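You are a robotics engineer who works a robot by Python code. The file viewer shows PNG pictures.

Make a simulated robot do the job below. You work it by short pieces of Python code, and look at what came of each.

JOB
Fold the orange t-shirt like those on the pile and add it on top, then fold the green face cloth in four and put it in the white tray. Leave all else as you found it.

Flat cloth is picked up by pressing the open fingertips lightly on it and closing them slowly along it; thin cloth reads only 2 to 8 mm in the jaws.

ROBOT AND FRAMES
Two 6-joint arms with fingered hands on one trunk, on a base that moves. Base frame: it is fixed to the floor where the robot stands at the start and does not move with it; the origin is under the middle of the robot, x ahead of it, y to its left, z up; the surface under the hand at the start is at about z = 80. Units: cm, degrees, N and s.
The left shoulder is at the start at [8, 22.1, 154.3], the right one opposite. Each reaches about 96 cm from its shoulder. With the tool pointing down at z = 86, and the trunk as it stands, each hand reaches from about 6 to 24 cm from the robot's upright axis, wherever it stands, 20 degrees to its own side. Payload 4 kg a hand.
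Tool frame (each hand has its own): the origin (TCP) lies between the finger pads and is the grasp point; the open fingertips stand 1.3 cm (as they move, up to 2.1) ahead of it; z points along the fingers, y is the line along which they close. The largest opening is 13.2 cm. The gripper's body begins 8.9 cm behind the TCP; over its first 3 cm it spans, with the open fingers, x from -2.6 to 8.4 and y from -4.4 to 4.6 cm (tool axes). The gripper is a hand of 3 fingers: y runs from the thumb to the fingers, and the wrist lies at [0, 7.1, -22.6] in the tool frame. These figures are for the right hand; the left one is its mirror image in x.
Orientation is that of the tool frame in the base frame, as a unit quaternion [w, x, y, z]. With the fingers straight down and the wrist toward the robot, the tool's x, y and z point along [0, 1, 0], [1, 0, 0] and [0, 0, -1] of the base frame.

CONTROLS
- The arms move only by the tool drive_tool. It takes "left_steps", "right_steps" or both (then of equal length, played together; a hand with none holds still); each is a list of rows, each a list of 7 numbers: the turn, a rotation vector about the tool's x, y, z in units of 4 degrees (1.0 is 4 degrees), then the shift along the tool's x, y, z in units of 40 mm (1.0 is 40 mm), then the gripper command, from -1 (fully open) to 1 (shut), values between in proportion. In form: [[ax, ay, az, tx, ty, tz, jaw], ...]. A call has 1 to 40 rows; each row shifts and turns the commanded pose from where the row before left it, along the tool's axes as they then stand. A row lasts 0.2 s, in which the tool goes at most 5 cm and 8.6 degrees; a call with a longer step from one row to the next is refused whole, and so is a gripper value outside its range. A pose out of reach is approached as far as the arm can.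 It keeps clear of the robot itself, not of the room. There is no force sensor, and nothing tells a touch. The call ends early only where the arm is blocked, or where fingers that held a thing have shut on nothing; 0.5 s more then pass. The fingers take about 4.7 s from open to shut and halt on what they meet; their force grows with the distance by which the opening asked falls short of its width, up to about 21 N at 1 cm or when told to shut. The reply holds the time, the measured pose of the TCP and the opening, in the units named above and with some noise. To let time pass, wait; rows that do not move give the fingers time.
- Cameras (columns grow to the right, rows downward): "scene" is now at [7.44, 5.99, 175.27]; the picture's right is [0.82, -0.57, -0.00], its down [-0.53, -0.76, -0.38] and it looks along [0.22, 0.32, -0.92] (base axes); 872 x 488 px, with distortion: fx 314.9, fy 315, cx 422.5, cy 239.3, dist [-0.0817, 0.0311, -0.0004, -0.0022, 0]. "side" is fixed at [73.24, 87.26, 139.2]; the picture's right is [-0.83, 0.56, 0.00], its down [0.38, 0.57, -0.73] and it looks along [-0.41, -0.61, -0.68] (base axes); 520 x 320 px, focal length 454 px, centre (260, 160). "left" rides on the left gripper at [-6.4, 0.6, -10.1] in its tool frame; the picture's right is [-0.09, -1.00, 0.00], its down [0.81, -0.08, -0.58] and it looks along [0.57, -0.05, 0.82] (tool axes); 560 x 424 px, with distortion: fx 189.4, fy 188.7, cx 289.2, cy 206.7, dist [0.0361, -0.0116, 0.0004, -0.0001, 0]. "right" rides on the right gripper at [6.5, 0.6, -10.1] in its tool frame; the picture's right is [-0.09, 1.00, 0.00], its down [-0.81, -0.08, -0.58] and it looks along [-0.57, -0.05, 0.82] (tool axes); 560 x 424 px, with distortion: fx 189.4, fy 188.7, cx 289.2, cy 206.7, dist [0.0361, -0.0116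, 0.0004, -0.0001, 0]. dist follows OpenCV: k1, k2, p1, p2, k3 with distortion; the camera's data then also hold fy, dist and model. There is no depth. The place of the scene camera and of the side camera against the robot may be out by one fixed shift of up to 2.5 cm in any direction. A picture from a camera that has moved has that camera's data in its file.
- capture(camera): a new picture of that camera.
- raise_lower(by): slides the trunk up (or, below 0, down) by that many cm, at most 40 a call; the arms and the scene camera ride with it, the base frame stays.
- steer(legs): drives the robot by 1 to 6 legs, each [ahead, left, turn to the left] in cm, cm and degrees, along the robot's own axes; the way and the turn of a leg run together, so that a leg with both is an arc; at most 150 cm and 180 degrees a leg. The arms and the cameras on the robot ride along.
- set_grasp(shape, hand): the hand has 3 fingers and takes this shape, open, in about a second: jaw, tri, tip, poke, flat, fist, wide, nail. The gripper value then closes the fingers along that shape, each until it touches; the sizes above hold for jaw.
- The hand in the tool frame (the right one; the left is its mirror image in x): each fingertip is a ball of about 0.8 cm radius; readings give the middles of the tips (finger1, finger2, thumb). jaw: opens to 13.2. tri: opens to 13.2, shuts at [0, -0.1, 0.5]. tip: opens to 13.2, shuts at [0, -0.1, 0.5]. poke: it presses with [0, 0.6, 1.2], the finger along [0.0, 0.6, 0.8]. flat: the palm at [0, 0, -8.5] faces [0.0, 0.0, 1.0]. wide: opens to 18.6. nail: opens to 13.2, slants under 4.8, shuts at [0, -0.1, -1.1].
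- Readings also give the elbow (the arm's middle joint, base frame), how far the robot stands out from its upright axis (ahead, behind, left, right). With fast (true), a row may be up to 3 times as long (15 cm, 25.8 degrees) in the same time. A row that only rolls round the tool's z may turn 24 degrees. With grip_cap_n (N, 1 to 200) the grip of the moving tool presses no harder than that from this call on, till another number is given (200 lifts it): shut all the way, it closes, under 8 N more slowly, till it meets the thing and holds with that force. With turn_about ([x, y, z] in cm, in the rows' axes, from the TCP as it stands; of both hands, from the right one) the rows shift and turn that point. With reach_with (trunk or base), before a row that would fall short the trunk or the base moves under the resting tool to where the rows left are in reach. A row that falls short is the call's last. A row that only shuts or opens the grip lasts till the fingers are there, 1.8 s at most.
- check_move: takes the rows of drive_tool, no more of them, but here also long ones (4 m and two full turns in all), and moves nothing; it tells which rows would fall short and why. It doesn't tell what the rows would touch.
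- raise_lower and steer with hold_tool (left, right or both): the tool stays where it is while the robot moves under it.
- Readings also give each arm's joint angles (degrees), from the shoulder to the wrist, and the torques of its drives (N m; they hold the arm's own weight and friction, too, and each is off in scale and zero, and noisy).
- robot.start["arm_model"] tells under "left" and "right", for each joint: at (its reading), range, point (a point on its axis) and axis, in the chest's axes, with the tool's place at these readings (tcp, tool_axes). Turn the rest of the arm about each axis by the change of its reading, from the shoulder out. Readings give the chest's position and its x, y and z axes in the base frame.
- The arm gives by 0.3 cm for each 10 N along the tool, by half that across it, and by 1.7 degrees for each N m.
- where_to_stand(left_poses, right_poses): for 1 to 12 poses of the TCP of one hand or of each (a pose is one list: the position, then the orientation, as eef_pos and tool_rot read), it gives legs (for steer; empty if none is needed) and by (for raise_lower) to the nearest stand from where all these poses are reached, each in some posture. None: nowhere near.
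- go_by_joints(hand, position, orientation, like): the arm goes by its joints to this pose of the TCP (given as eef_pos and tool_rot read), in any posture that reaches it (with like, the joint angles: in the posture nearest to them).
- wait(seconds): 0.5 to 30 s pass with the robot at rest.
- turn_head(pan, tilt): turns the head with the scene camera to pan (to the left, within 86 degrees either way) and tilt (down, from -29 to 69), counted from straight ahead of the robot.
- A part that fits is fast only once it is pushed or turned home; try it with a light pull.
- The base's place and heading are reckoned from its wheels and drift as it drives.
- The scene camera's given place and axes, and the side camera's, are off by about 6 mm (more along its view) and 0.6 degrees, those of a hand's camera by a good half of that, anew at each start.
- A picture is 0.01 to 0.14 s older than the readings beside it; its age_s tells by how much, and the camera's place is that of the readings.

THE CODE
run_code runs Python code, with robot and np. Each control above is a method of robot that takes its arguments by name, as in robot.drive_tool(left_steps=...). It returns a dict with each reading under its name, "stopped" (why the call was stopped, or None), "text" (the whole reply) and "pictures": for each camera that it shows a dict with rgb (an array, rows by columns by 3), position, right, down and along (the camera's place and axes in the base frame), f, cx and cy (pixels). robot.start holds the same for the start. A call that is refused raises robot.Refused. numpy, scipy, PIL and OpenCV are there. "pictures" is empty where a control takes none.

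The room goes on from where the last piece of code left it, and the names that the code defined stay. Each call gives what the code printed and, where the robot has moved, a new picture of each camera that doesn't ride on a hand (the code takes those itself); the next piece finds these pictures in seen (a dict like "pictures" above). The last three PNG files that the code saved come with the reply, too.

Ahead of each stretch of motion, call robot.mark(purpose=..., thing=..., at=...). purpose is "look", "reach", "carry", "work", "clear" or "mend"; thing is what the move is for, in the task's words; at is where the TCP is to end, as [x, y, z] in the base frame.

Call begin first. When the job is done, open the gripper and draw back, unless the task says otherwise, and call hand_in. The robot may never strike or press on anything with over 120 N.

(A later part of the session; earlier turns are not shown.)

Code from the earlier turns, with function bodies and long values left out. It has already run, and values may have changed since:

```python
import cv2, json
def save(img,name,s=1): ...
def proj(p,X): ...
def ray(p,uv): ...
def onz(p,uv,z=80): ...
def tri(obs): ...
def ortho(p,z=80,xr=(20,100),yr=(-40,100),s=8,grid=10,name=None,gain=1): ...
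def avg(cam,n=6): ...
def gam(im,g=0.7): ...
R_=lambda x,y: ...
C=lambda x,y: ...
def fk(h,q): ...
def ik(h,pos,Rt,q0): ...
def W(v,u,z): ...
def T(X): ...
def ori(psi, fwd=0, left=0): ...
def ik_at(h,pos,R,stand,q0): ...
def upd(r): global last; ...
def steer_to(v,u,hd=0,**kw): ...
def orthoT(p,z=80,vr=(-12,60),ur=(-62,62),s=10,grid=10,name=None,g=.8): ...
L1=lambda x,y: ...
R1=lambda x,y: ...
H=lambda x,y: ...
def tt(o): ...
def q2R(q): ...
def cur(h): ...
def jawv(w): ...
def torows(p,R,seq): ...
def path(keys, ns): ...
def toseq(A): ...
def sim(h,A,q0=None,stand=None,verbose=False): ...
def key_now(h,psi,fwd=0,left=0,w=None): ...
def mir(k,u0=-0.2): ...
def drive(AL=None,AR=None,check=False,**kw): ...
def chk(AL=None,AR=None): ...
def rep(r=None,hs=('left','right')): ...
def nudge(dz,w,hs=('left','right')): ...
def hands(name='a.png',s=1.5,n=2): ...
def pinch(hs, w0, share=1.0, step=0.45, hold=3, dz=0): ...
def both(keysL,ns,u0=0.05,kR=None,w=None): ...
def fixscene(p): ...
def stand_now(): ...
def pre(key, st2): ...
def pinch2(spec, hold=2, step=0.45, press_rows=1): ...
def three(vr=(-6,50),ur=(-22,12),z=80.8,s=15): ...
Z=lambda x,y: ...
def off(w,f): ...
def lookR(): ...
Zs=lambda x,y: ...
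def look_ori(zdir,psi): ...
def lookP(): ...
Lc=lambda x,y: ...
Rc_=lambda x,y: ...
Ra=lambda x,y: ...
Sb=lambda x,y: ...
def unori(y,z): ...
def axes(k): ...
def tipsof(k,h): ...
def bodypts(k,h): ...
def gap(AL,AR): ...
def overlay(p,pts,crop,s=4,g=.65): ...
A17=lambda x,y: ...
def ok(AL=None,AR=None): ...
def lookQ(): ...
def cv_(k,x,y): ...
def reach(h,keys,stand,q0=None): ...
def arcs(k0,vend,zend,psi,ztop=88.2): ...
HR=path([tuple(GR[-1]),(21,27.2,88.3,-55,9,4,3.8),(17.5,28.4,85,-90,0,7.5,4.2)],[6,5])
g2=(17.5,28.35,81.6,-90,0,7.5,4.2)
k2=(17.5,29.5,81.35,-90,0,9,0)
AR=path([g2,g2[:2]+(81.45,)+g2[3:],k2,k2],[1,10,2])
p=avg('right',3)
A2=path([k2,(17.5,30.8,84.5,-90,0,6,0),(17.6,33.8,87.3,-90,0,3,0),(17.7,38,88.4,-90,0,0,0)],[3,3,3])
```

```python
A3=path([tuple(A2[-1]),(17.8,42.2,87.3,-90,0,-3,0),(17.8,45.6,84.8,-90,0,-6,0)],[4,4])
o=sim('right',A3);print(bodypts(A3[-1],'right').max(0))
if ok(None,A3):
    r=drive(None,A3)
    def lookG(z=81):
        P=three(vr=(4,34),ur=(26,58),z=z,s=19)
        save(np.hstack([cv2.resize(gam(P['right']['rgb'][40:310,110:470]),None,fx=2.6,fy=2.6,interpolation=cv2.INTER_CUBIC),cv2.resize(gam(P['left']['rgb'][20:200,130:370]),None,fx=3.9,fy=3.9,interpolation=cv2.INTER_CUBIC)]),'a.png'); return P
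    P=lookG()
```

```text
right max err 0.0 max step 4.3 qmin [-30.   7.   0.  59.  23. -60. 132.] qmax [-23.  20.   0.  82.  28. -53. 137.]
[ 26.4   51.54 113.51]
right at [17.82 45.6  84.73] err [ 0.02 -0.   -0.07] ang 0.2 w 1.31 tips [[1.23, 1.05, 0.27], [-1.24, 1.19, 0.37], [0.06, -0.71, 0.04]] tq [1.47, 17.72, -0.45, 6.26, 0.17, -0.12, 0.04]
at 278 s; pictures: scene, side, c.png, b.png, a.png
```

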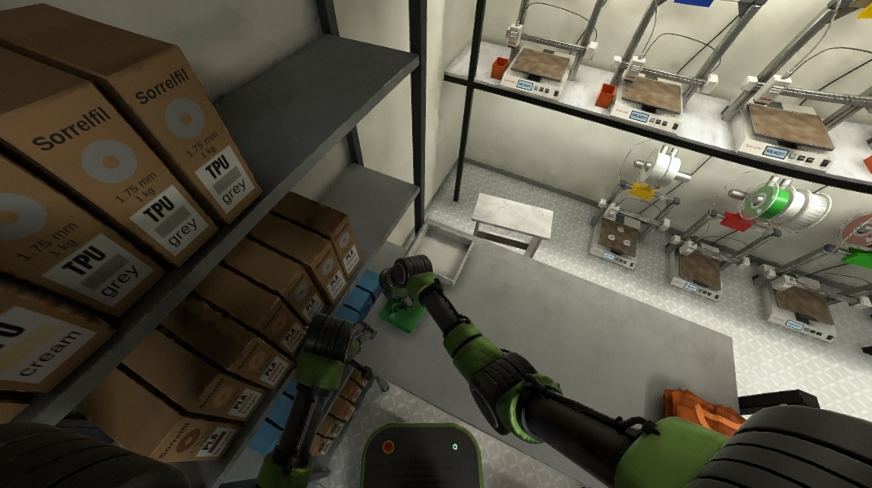

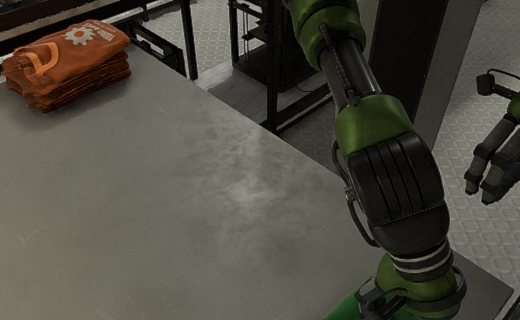

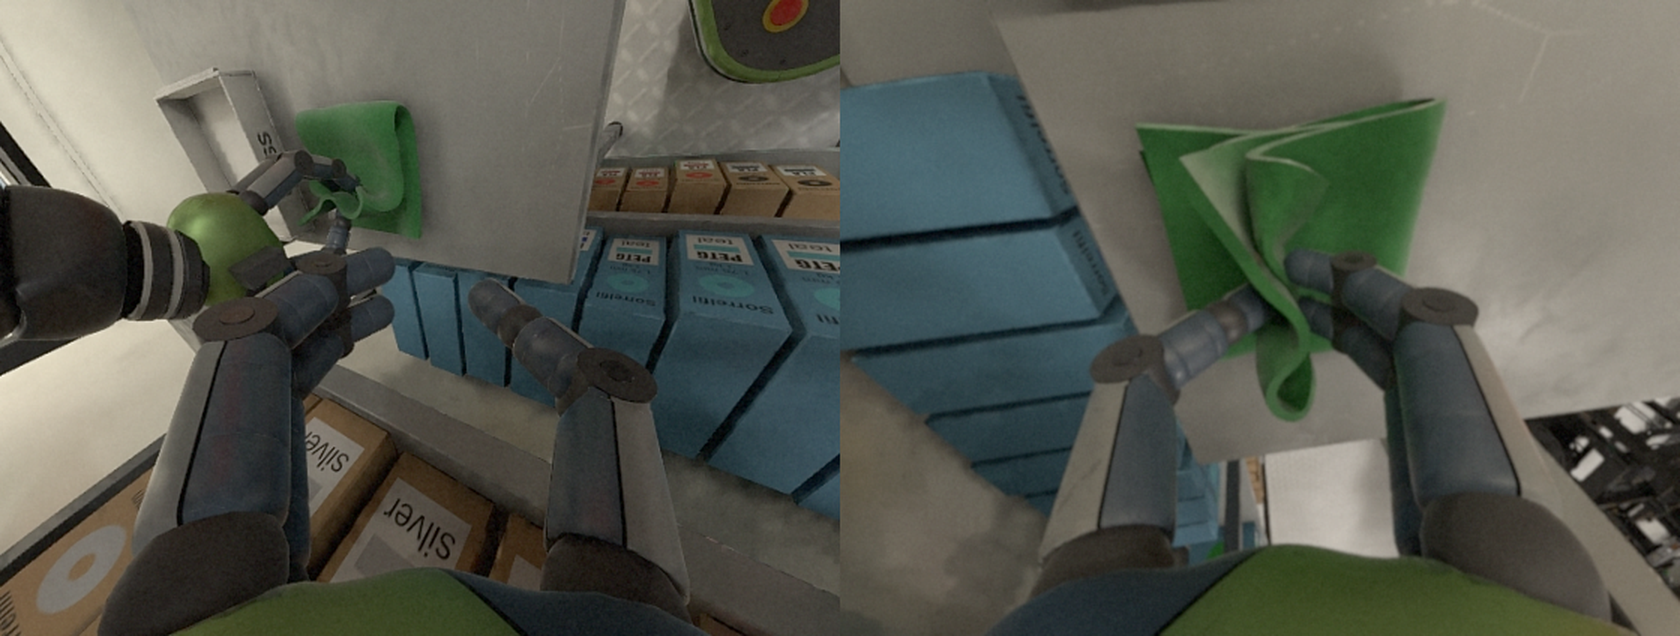

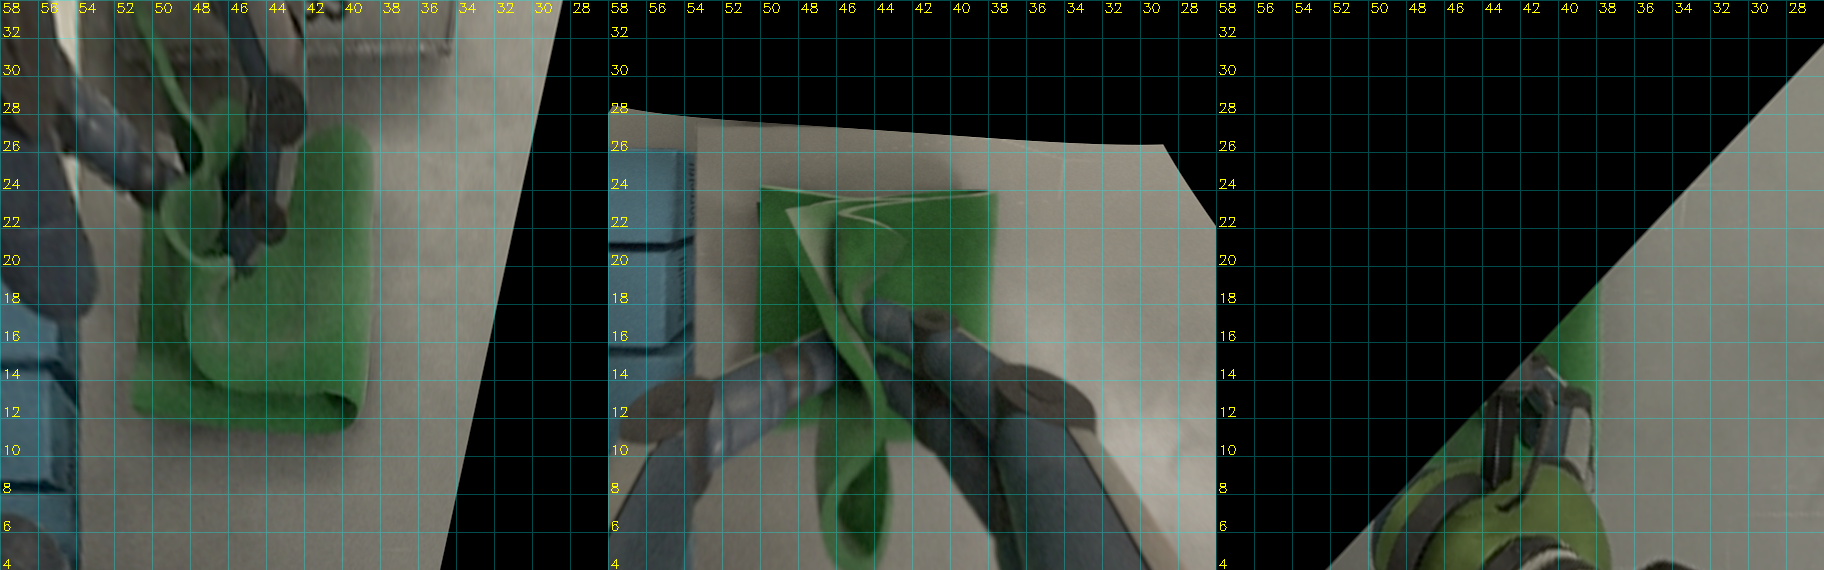

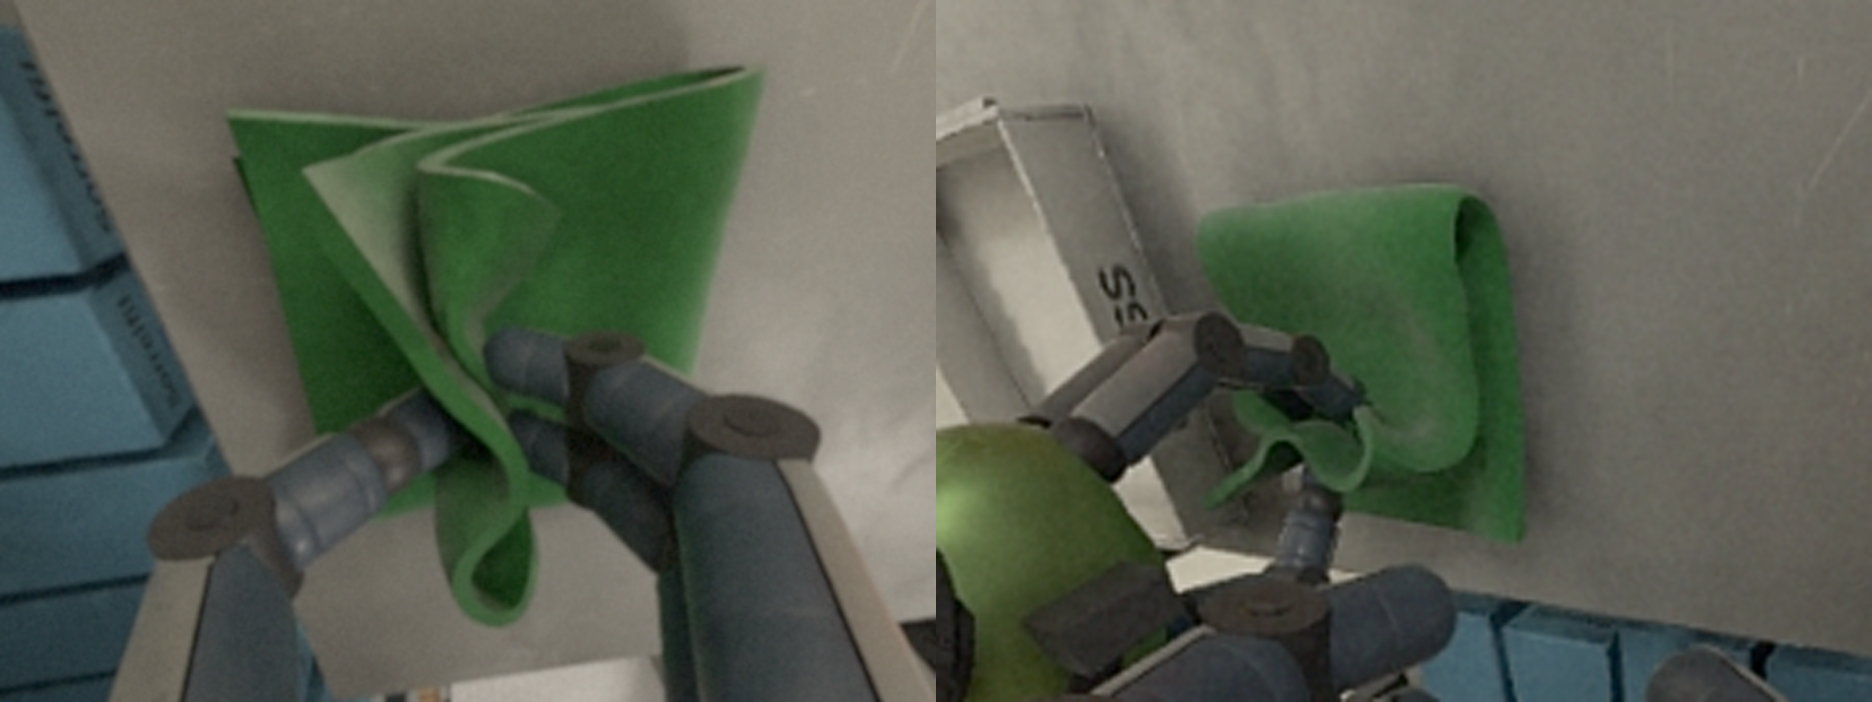

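```python
A4=path([tuple(A3[-1]),(17.8,46.8,84.7,-90,0,-3,2.8),(17.8,50.8,85.0,-90,0,6,3.6),(17.8,51.2,88,-90,0,12,3.6)],[6,4,3])
o=sim('right',A4);print(np.max([bodypts(k,'right').max(0) for k in A4],0))
if ok(None,A4):
    robot.mark(purpose='clear',thing='green face cloth',at=W(17.8,51.2,88).tolist())
    r=drive(None,A4)
    P=lookG(81.5)
```

```text
right max err 0.0 max step 4.0 qmin [-30.  18.   0.  54.  23. -52. 124.] qmax [-29.  22.   0.  64.  41. -41. 136.]
[ 26.4   55.69 114.56]
right at [17.73 51.19 87.99] err [-0.07 -0.01 -0.01] ang 0.3 w 3.42 tips [[1.17, 2.66, 0.45], [-1.18, 2.58, 0.53], [-0.02, -2.66, 0.54]] tq [1.55, 16.58, -0.33, 6.99, 0.32, -0.15, 0.03]
at 281 s; pictures: scene, side, c.png, b.png, a.png
```

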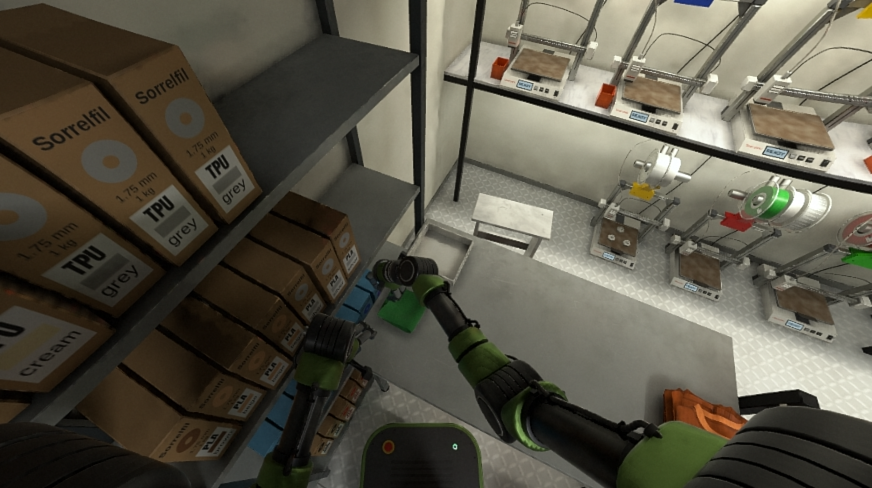

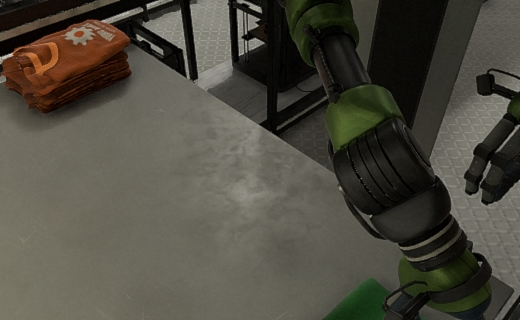

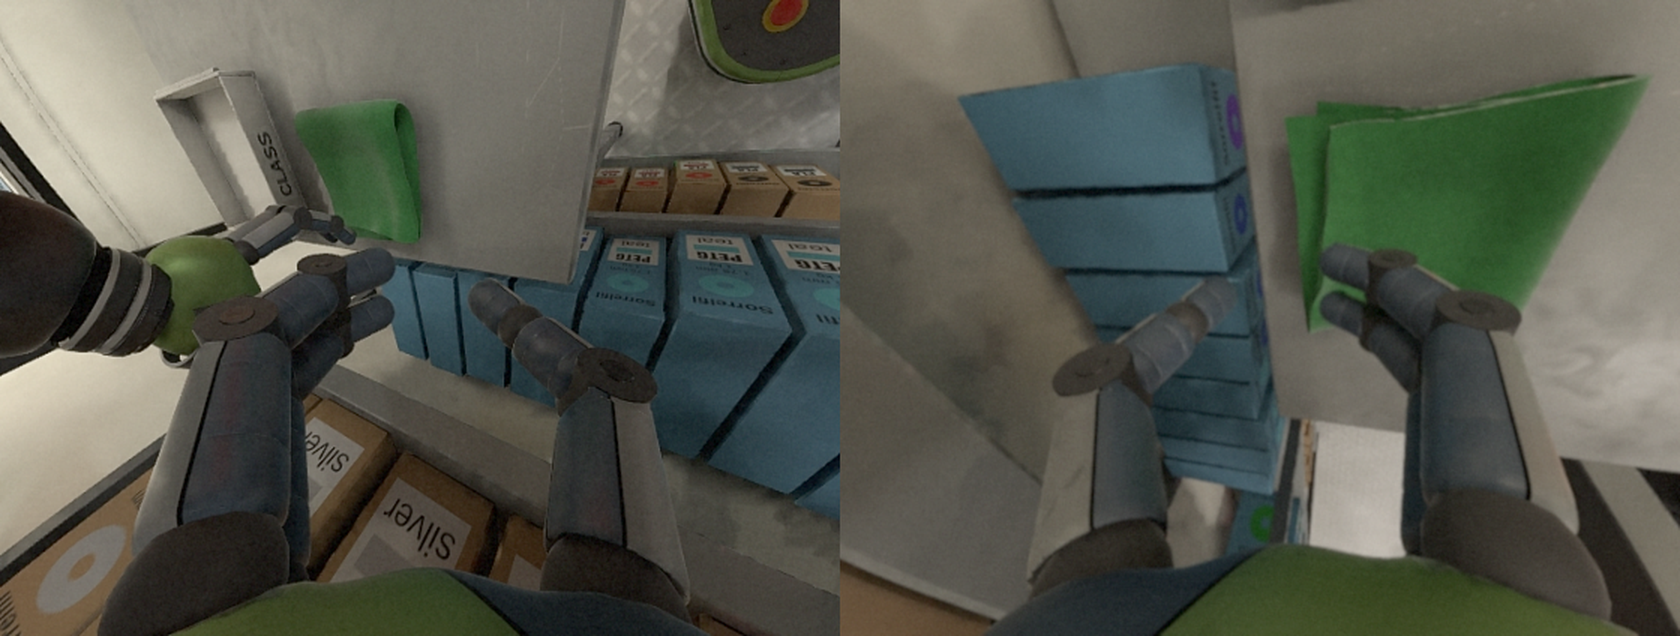

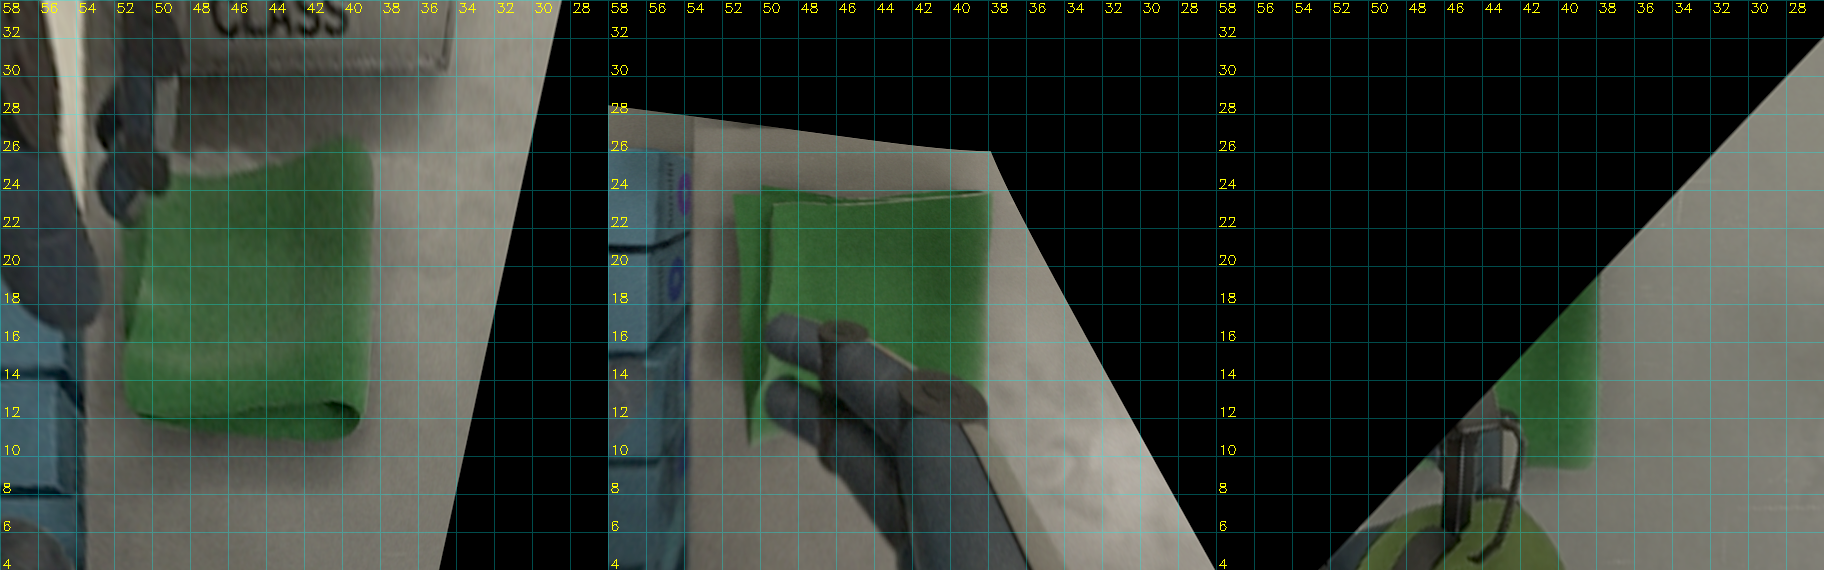

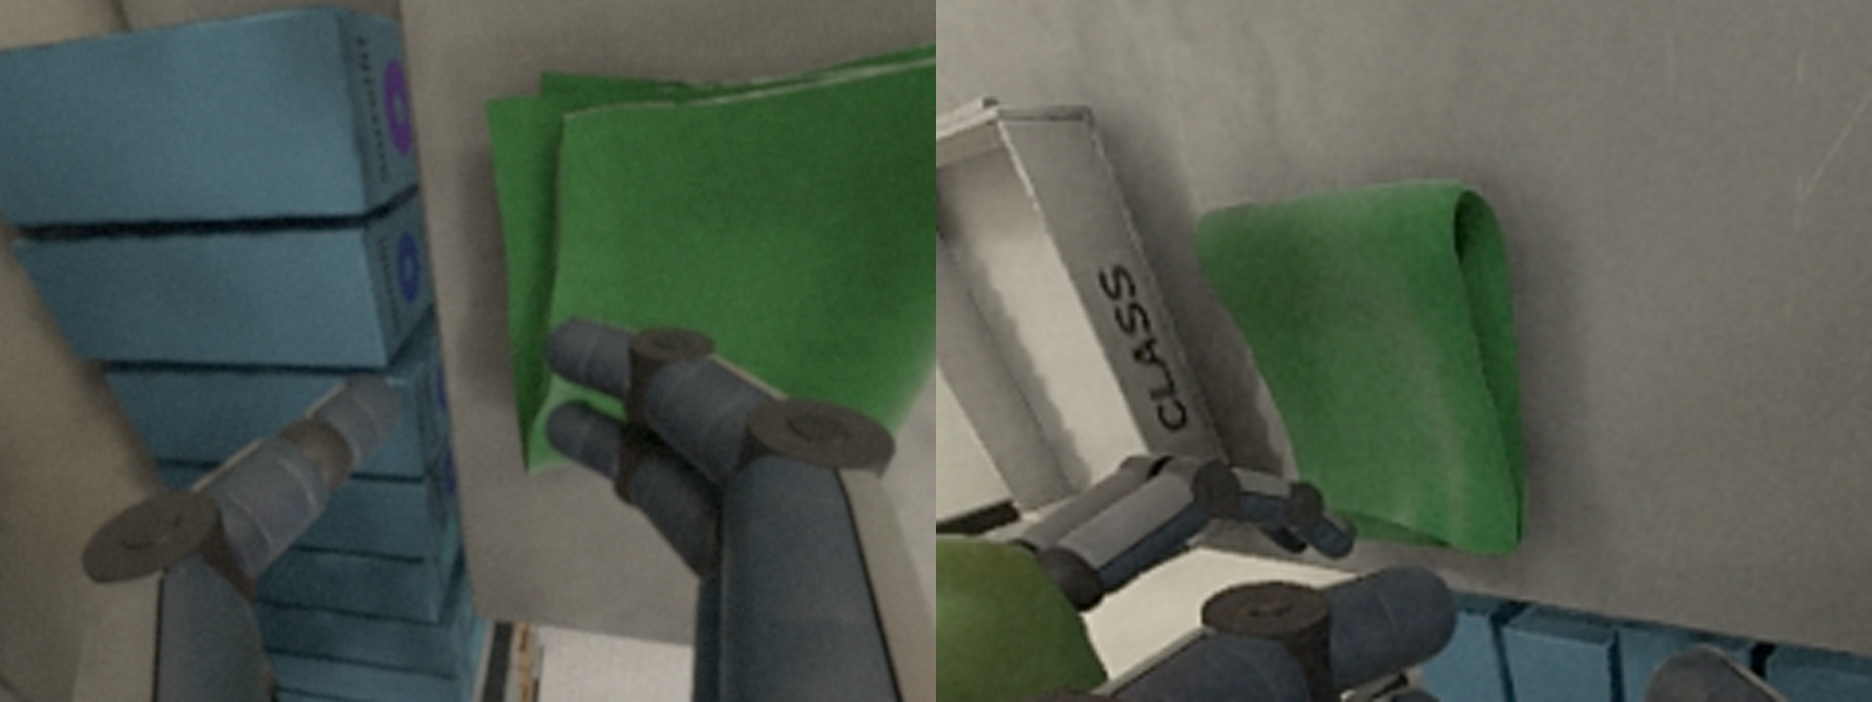

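```python
La=lambda x,y:(130+(x-936+.5)/3.9-.5,20+(y+.5)/3.9-.5)
b=T(onz(P['left'],La(1088,108),80))[0];print('NR bottom',b,[T(onz(P['left'],La(998,116),z))[0].round(1) for z in (83,83.5,84,84.5,85)])
st=(*stand_now()[:2],143.8,stand_now()[2])
for cz,ks in ((151.8,[(17.6,41,82.2,-90,0,22,0),(20,42,97,-90,0,30,0),(40.6,44,99,-90,0,30,0),(40.6,47,99,-90,0,20,0)]),(143.8,[(40.6,47,91,-90,0,20,0),(40.6,40,84.6,-90,0,4,0),(40.6,40,92,-90,0,4,0)])):
    o=reach('right',ks,(st[0],st[1],cz,st[3]));print([(x[0].round(0).tolist(),round(x[1],1)) for x in o])
g3=(17.7,39.75,82.3,-90,0,22,4.4)
A5=path([tuple(A4[-1]),(17.7,43,87.8,-90,0,19,4.2),(17.7,39.75,85.5,-90,0,22,4.4)],[4,3])
print(tipsof(g3,'right'))
if ok(None,A5):
    robot.mark(purpose='reach',thing='green face cloth',at=W(*g3[:3]).tolist())
    r=drive(None,A5)
    P=lookG(81.5)
```

```text
NR bottom [32.76 34.13 80.  ] [array([34.5, 34.2, 83. ]), array([33.5, 34.3, 83.5]), array([32.6, 34.4, 84. ]), array([31.7, 34.5, 84.5]), array([30.8, 34.7, 85. ])]
[([-17.0, 5.0, 0.0, 67.0, 68.0, -43.0, 93.0], np.float64(0.0)), ([-13.0, 1.0, 0.0, 93.0, 62.0, -55.0, 110.0], np.float64(0.0)), ([-2.0, 33.0, 0.0, 50.0, 71.0, -61.0, 94.0], np.float64(0.0)), ([-7.0, 40.0, 0.0, 44.0, 58.0, -58.0, 102.0], np.float64(0.0))]
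[([-7.0, 40.0, 0.0, 44.0, 58.0, -58.0, 102.0], np.float64(0.0)), ([-6.0, 40.0, 0.0, 37.0, 43.0, -59.0, 105.0], np.float64(0.0)), ([-6.0, 36.0, 0.0, 56.0, 38.0, -71.0, 116.0], np.float64(0.0))]
[[18.9 37.2 80.7]
 [16.5 37.2 80.7]
 [17.7 42.8 83.1]]
right at [17.8  39.73 85.57] err [ 0.1  -0.02  0.07] ang 0.4 w 4.1 tips [[1.21, 2.89, 0.51], [-1.18, 3.02, 0.57], [0.01, -3.05, 0.55]] tq [0.52, 10.52, -0.33, 6.27, 0.53, -0.21, 0.02]
at 283 s; pictures: scene, side, c.png, b.png, a.png
```

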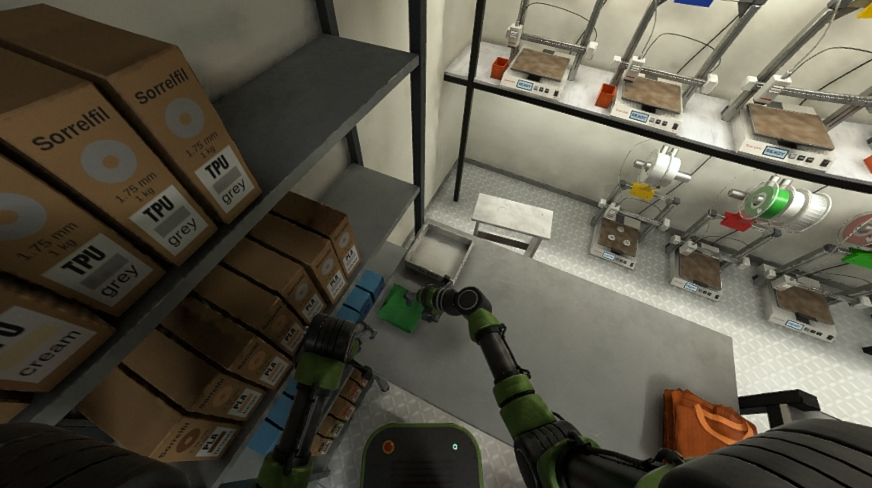

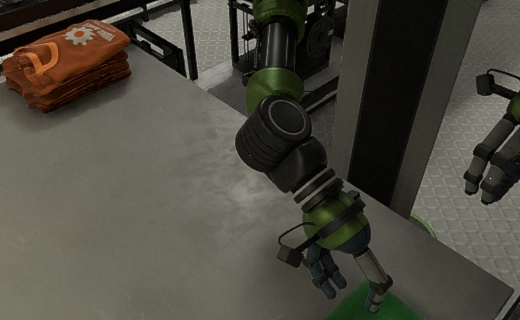

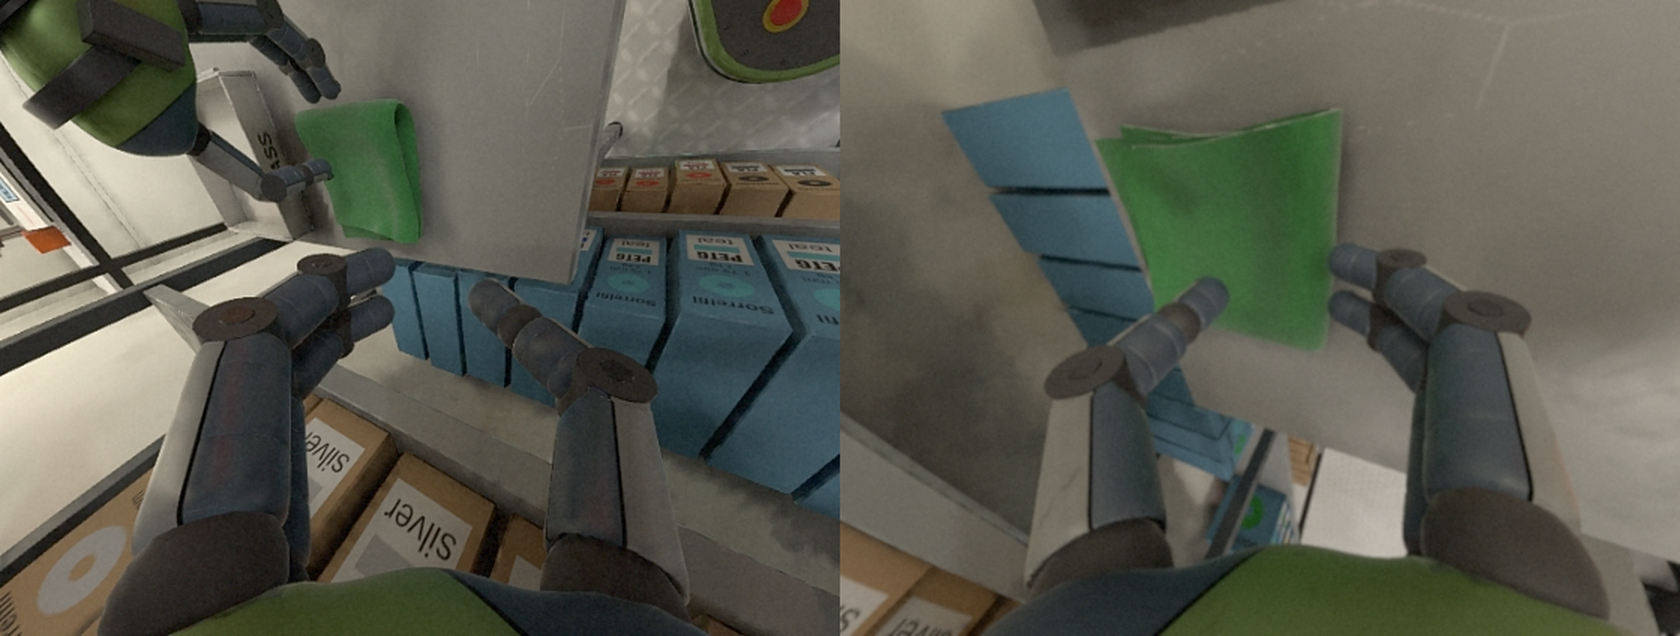

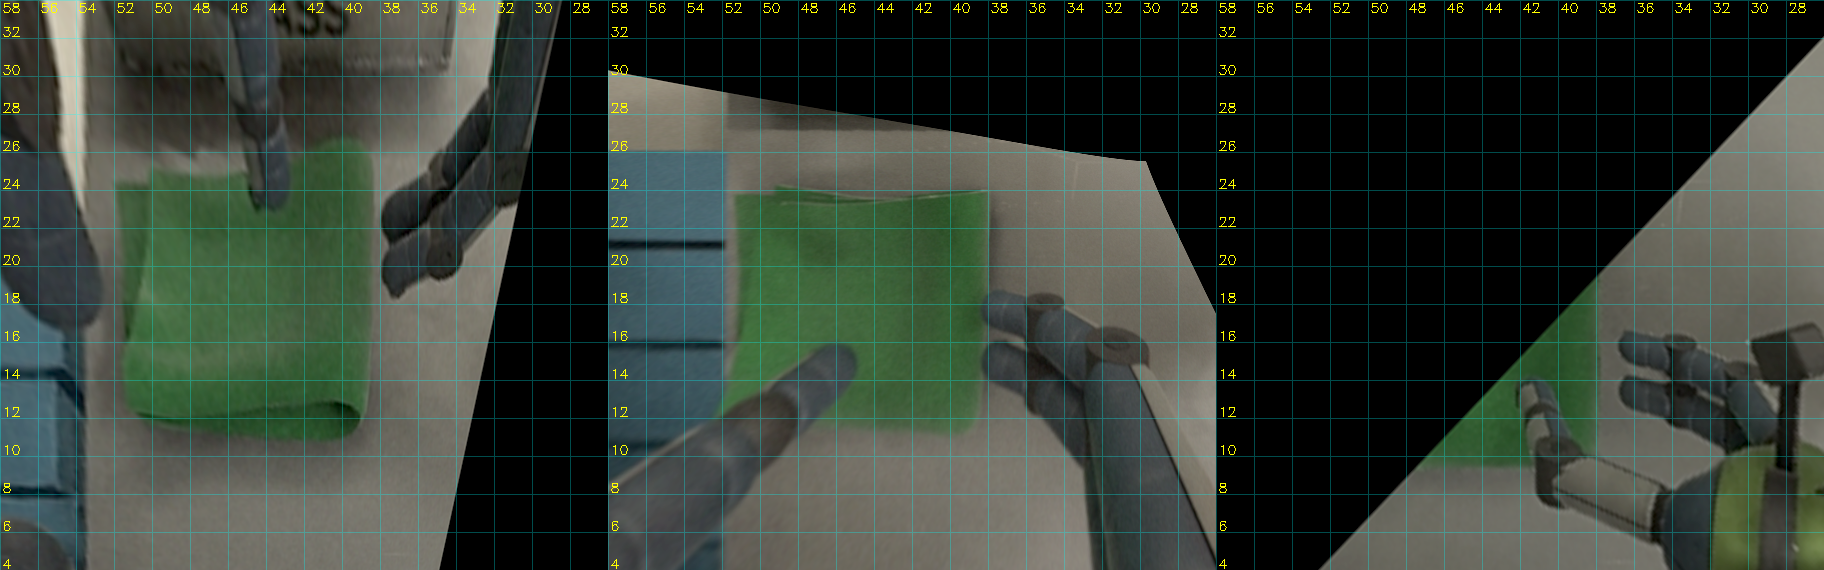

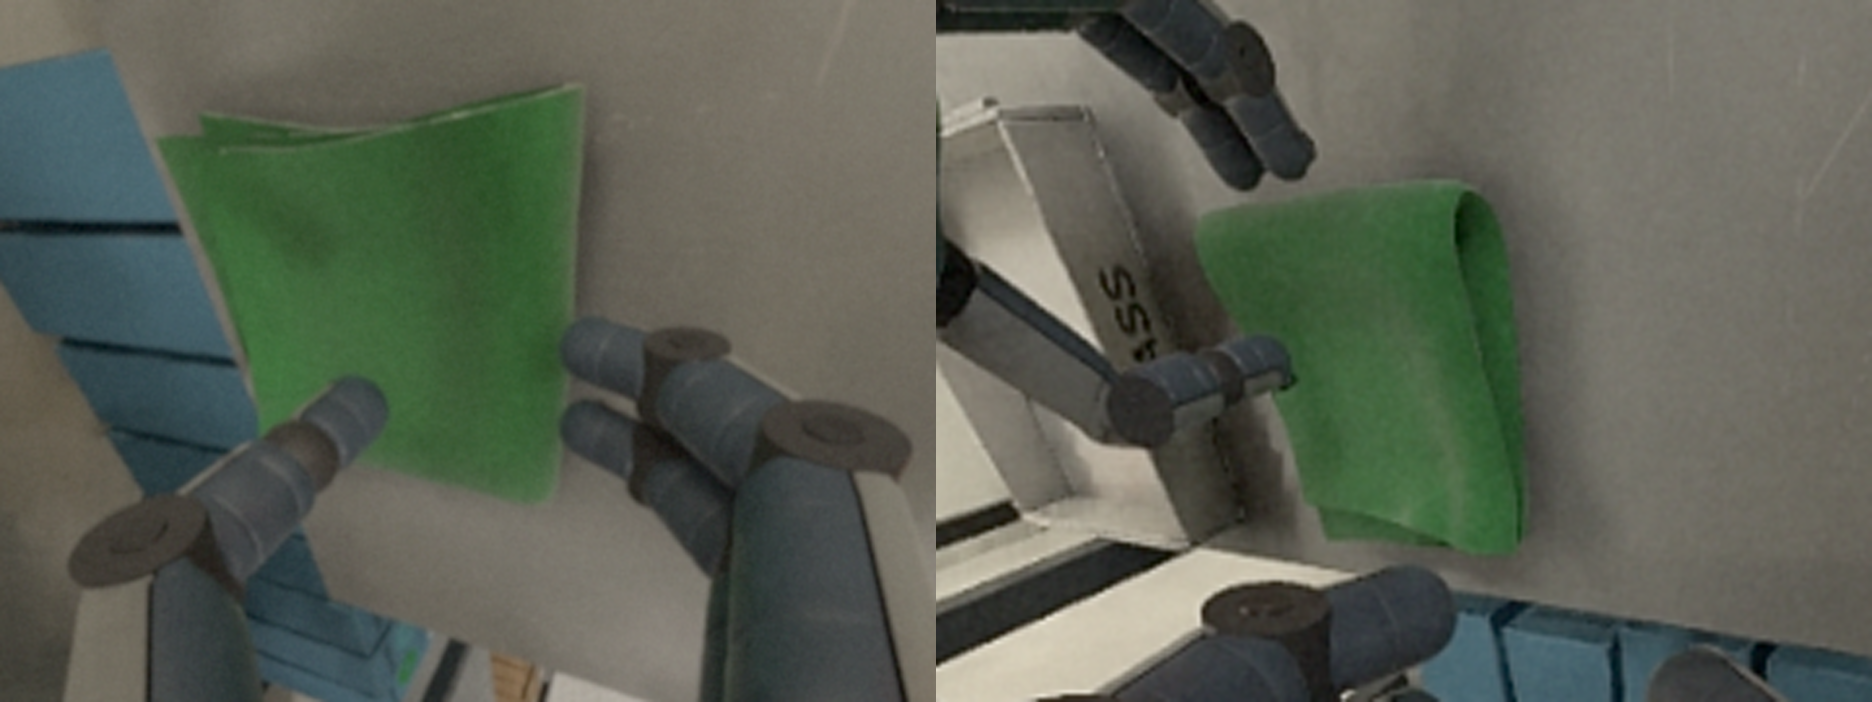

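```python
g3=(17.7,39.75,82.42,-90,0,22,4.4); k3=(17.7,40.6,82.0,-90,0,22,0)
A6=path([tuple(A5[-1]),g3,k3,k3],[4,10,2])
if ok(None,A6):
    r=drive(None,A6)
    P=lookG(81.5)
```

```text
right at [17.66 40.56 82.01] err [-0.04 -0.04  0.01] ang 0.3 w 1.63 tips [[1.16, 1.21, 0.4], [-1.15, 1.18, 0.45], [-0.01, -0.84, -0.03]] tq [0.8, 11.26, -0.27, 5.63, 0.31, -0.4, 0.07]
at 287 s; pictures: scene, side, c.png, b.png, a.png
```

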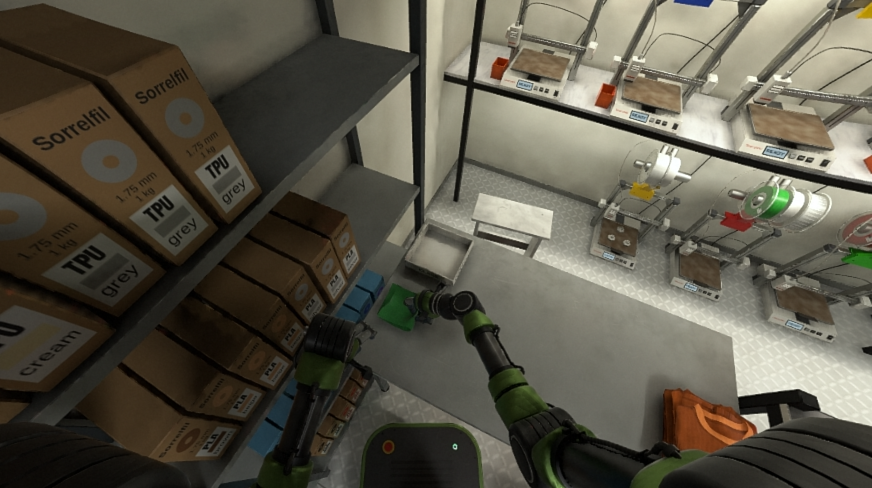

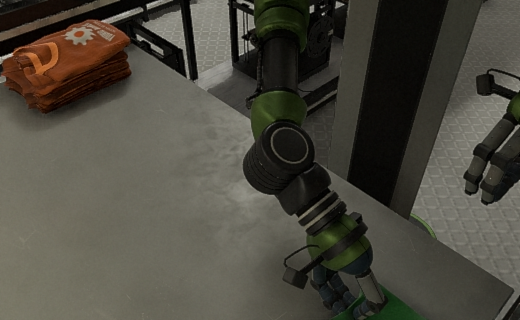

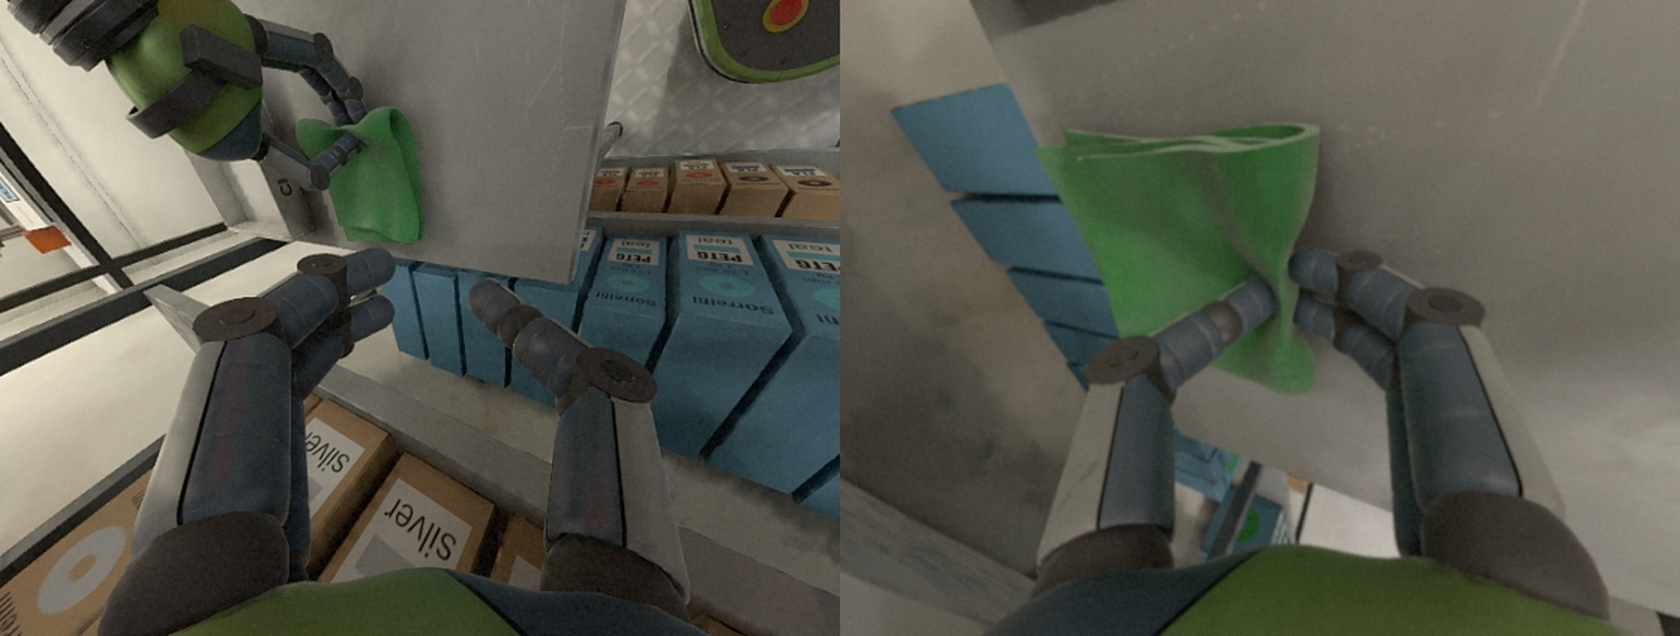

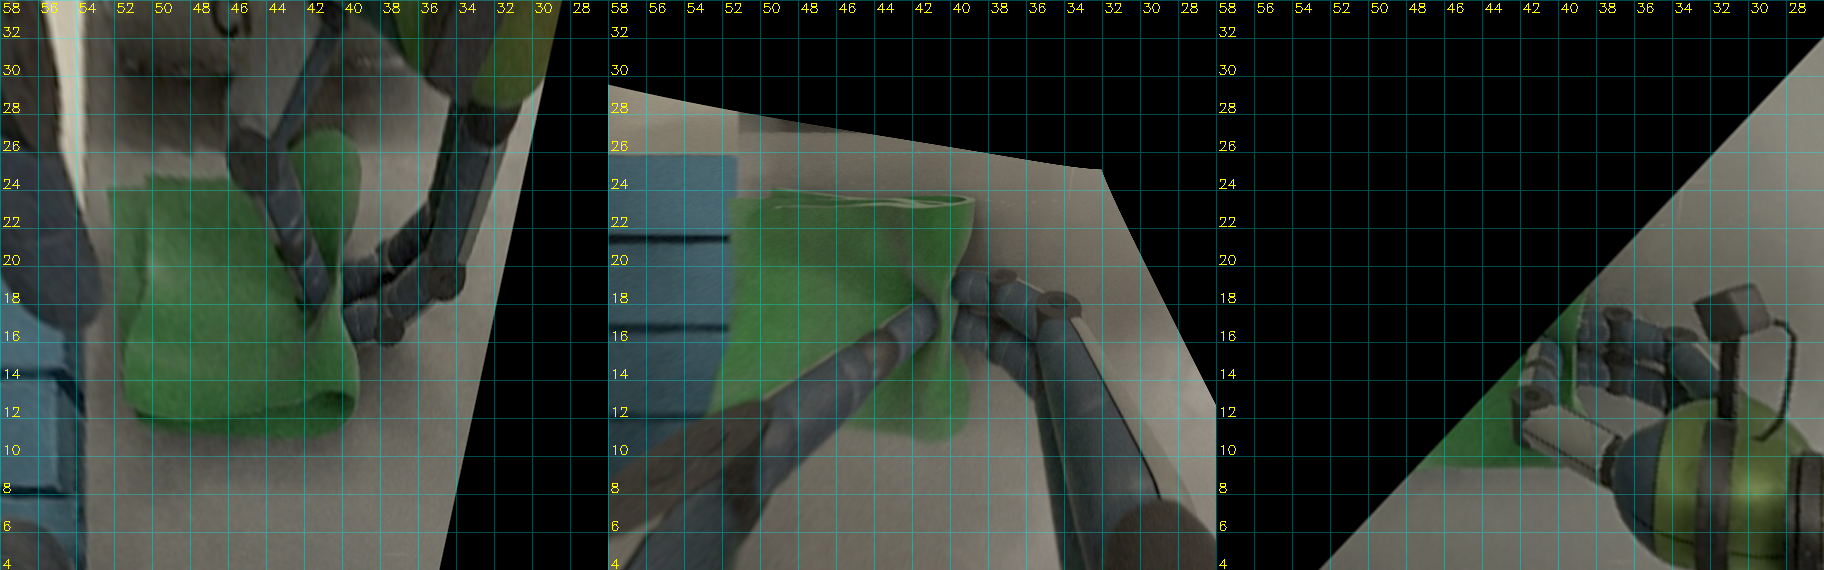

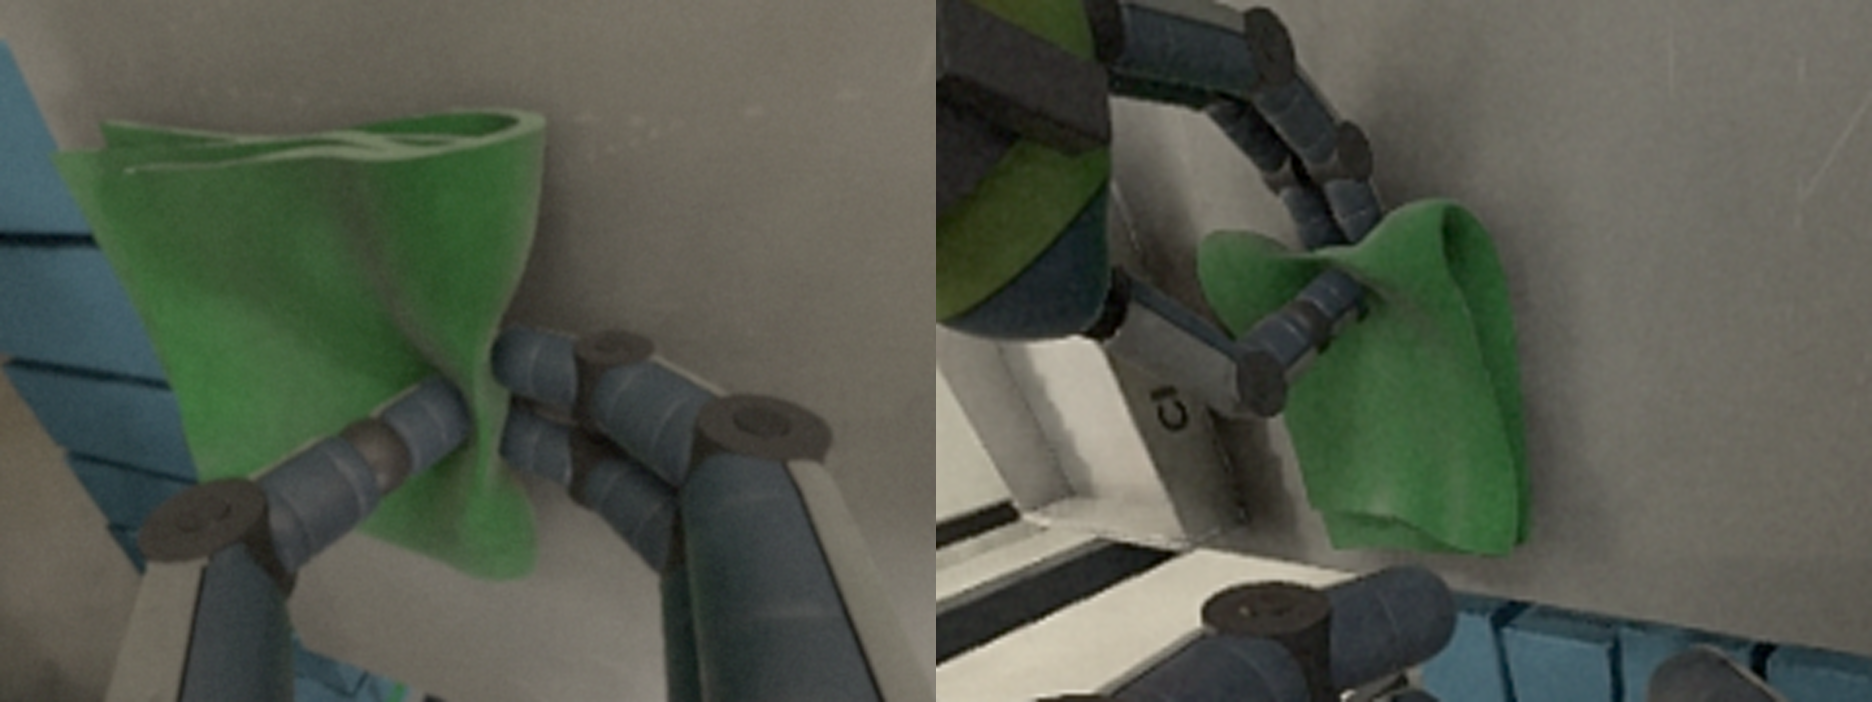

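```python
A7=path([k3,(17.7,41.5,87,-90,0,32,0),(19.5,43.5,96,-90,0,45,0)],[4,6])
o=sim('right',A7)
if ok(None,A7):
    robot.mark(purpose='carry',thing='green face cloth',at=W(40.6,39.5,84.6).tolist())
    r=drive(None,A7)
    P=hands('a.png',1.7,3)
```

```text
right max err 0.0 max step 3.2 qmin [-16.  -1.   0.  70.  71. -52.  86.] qmax [-12.   3.   0.  85.  88. -45.  91.]
right at [19.51 43.49 95.96] err [ 0.01 -0.01 -0.04] ang 0.2 w 1.31 tips [[1.15, 1.14, 0.26], [-1.2, 1.1, 0.42], [0.03, -0.99, 0.09]] tq [1.22, 10.45, -0.28, 7.2, 0.8, -0.51, 0.09]
at 291 s; pictures: scene, side, a.png
```

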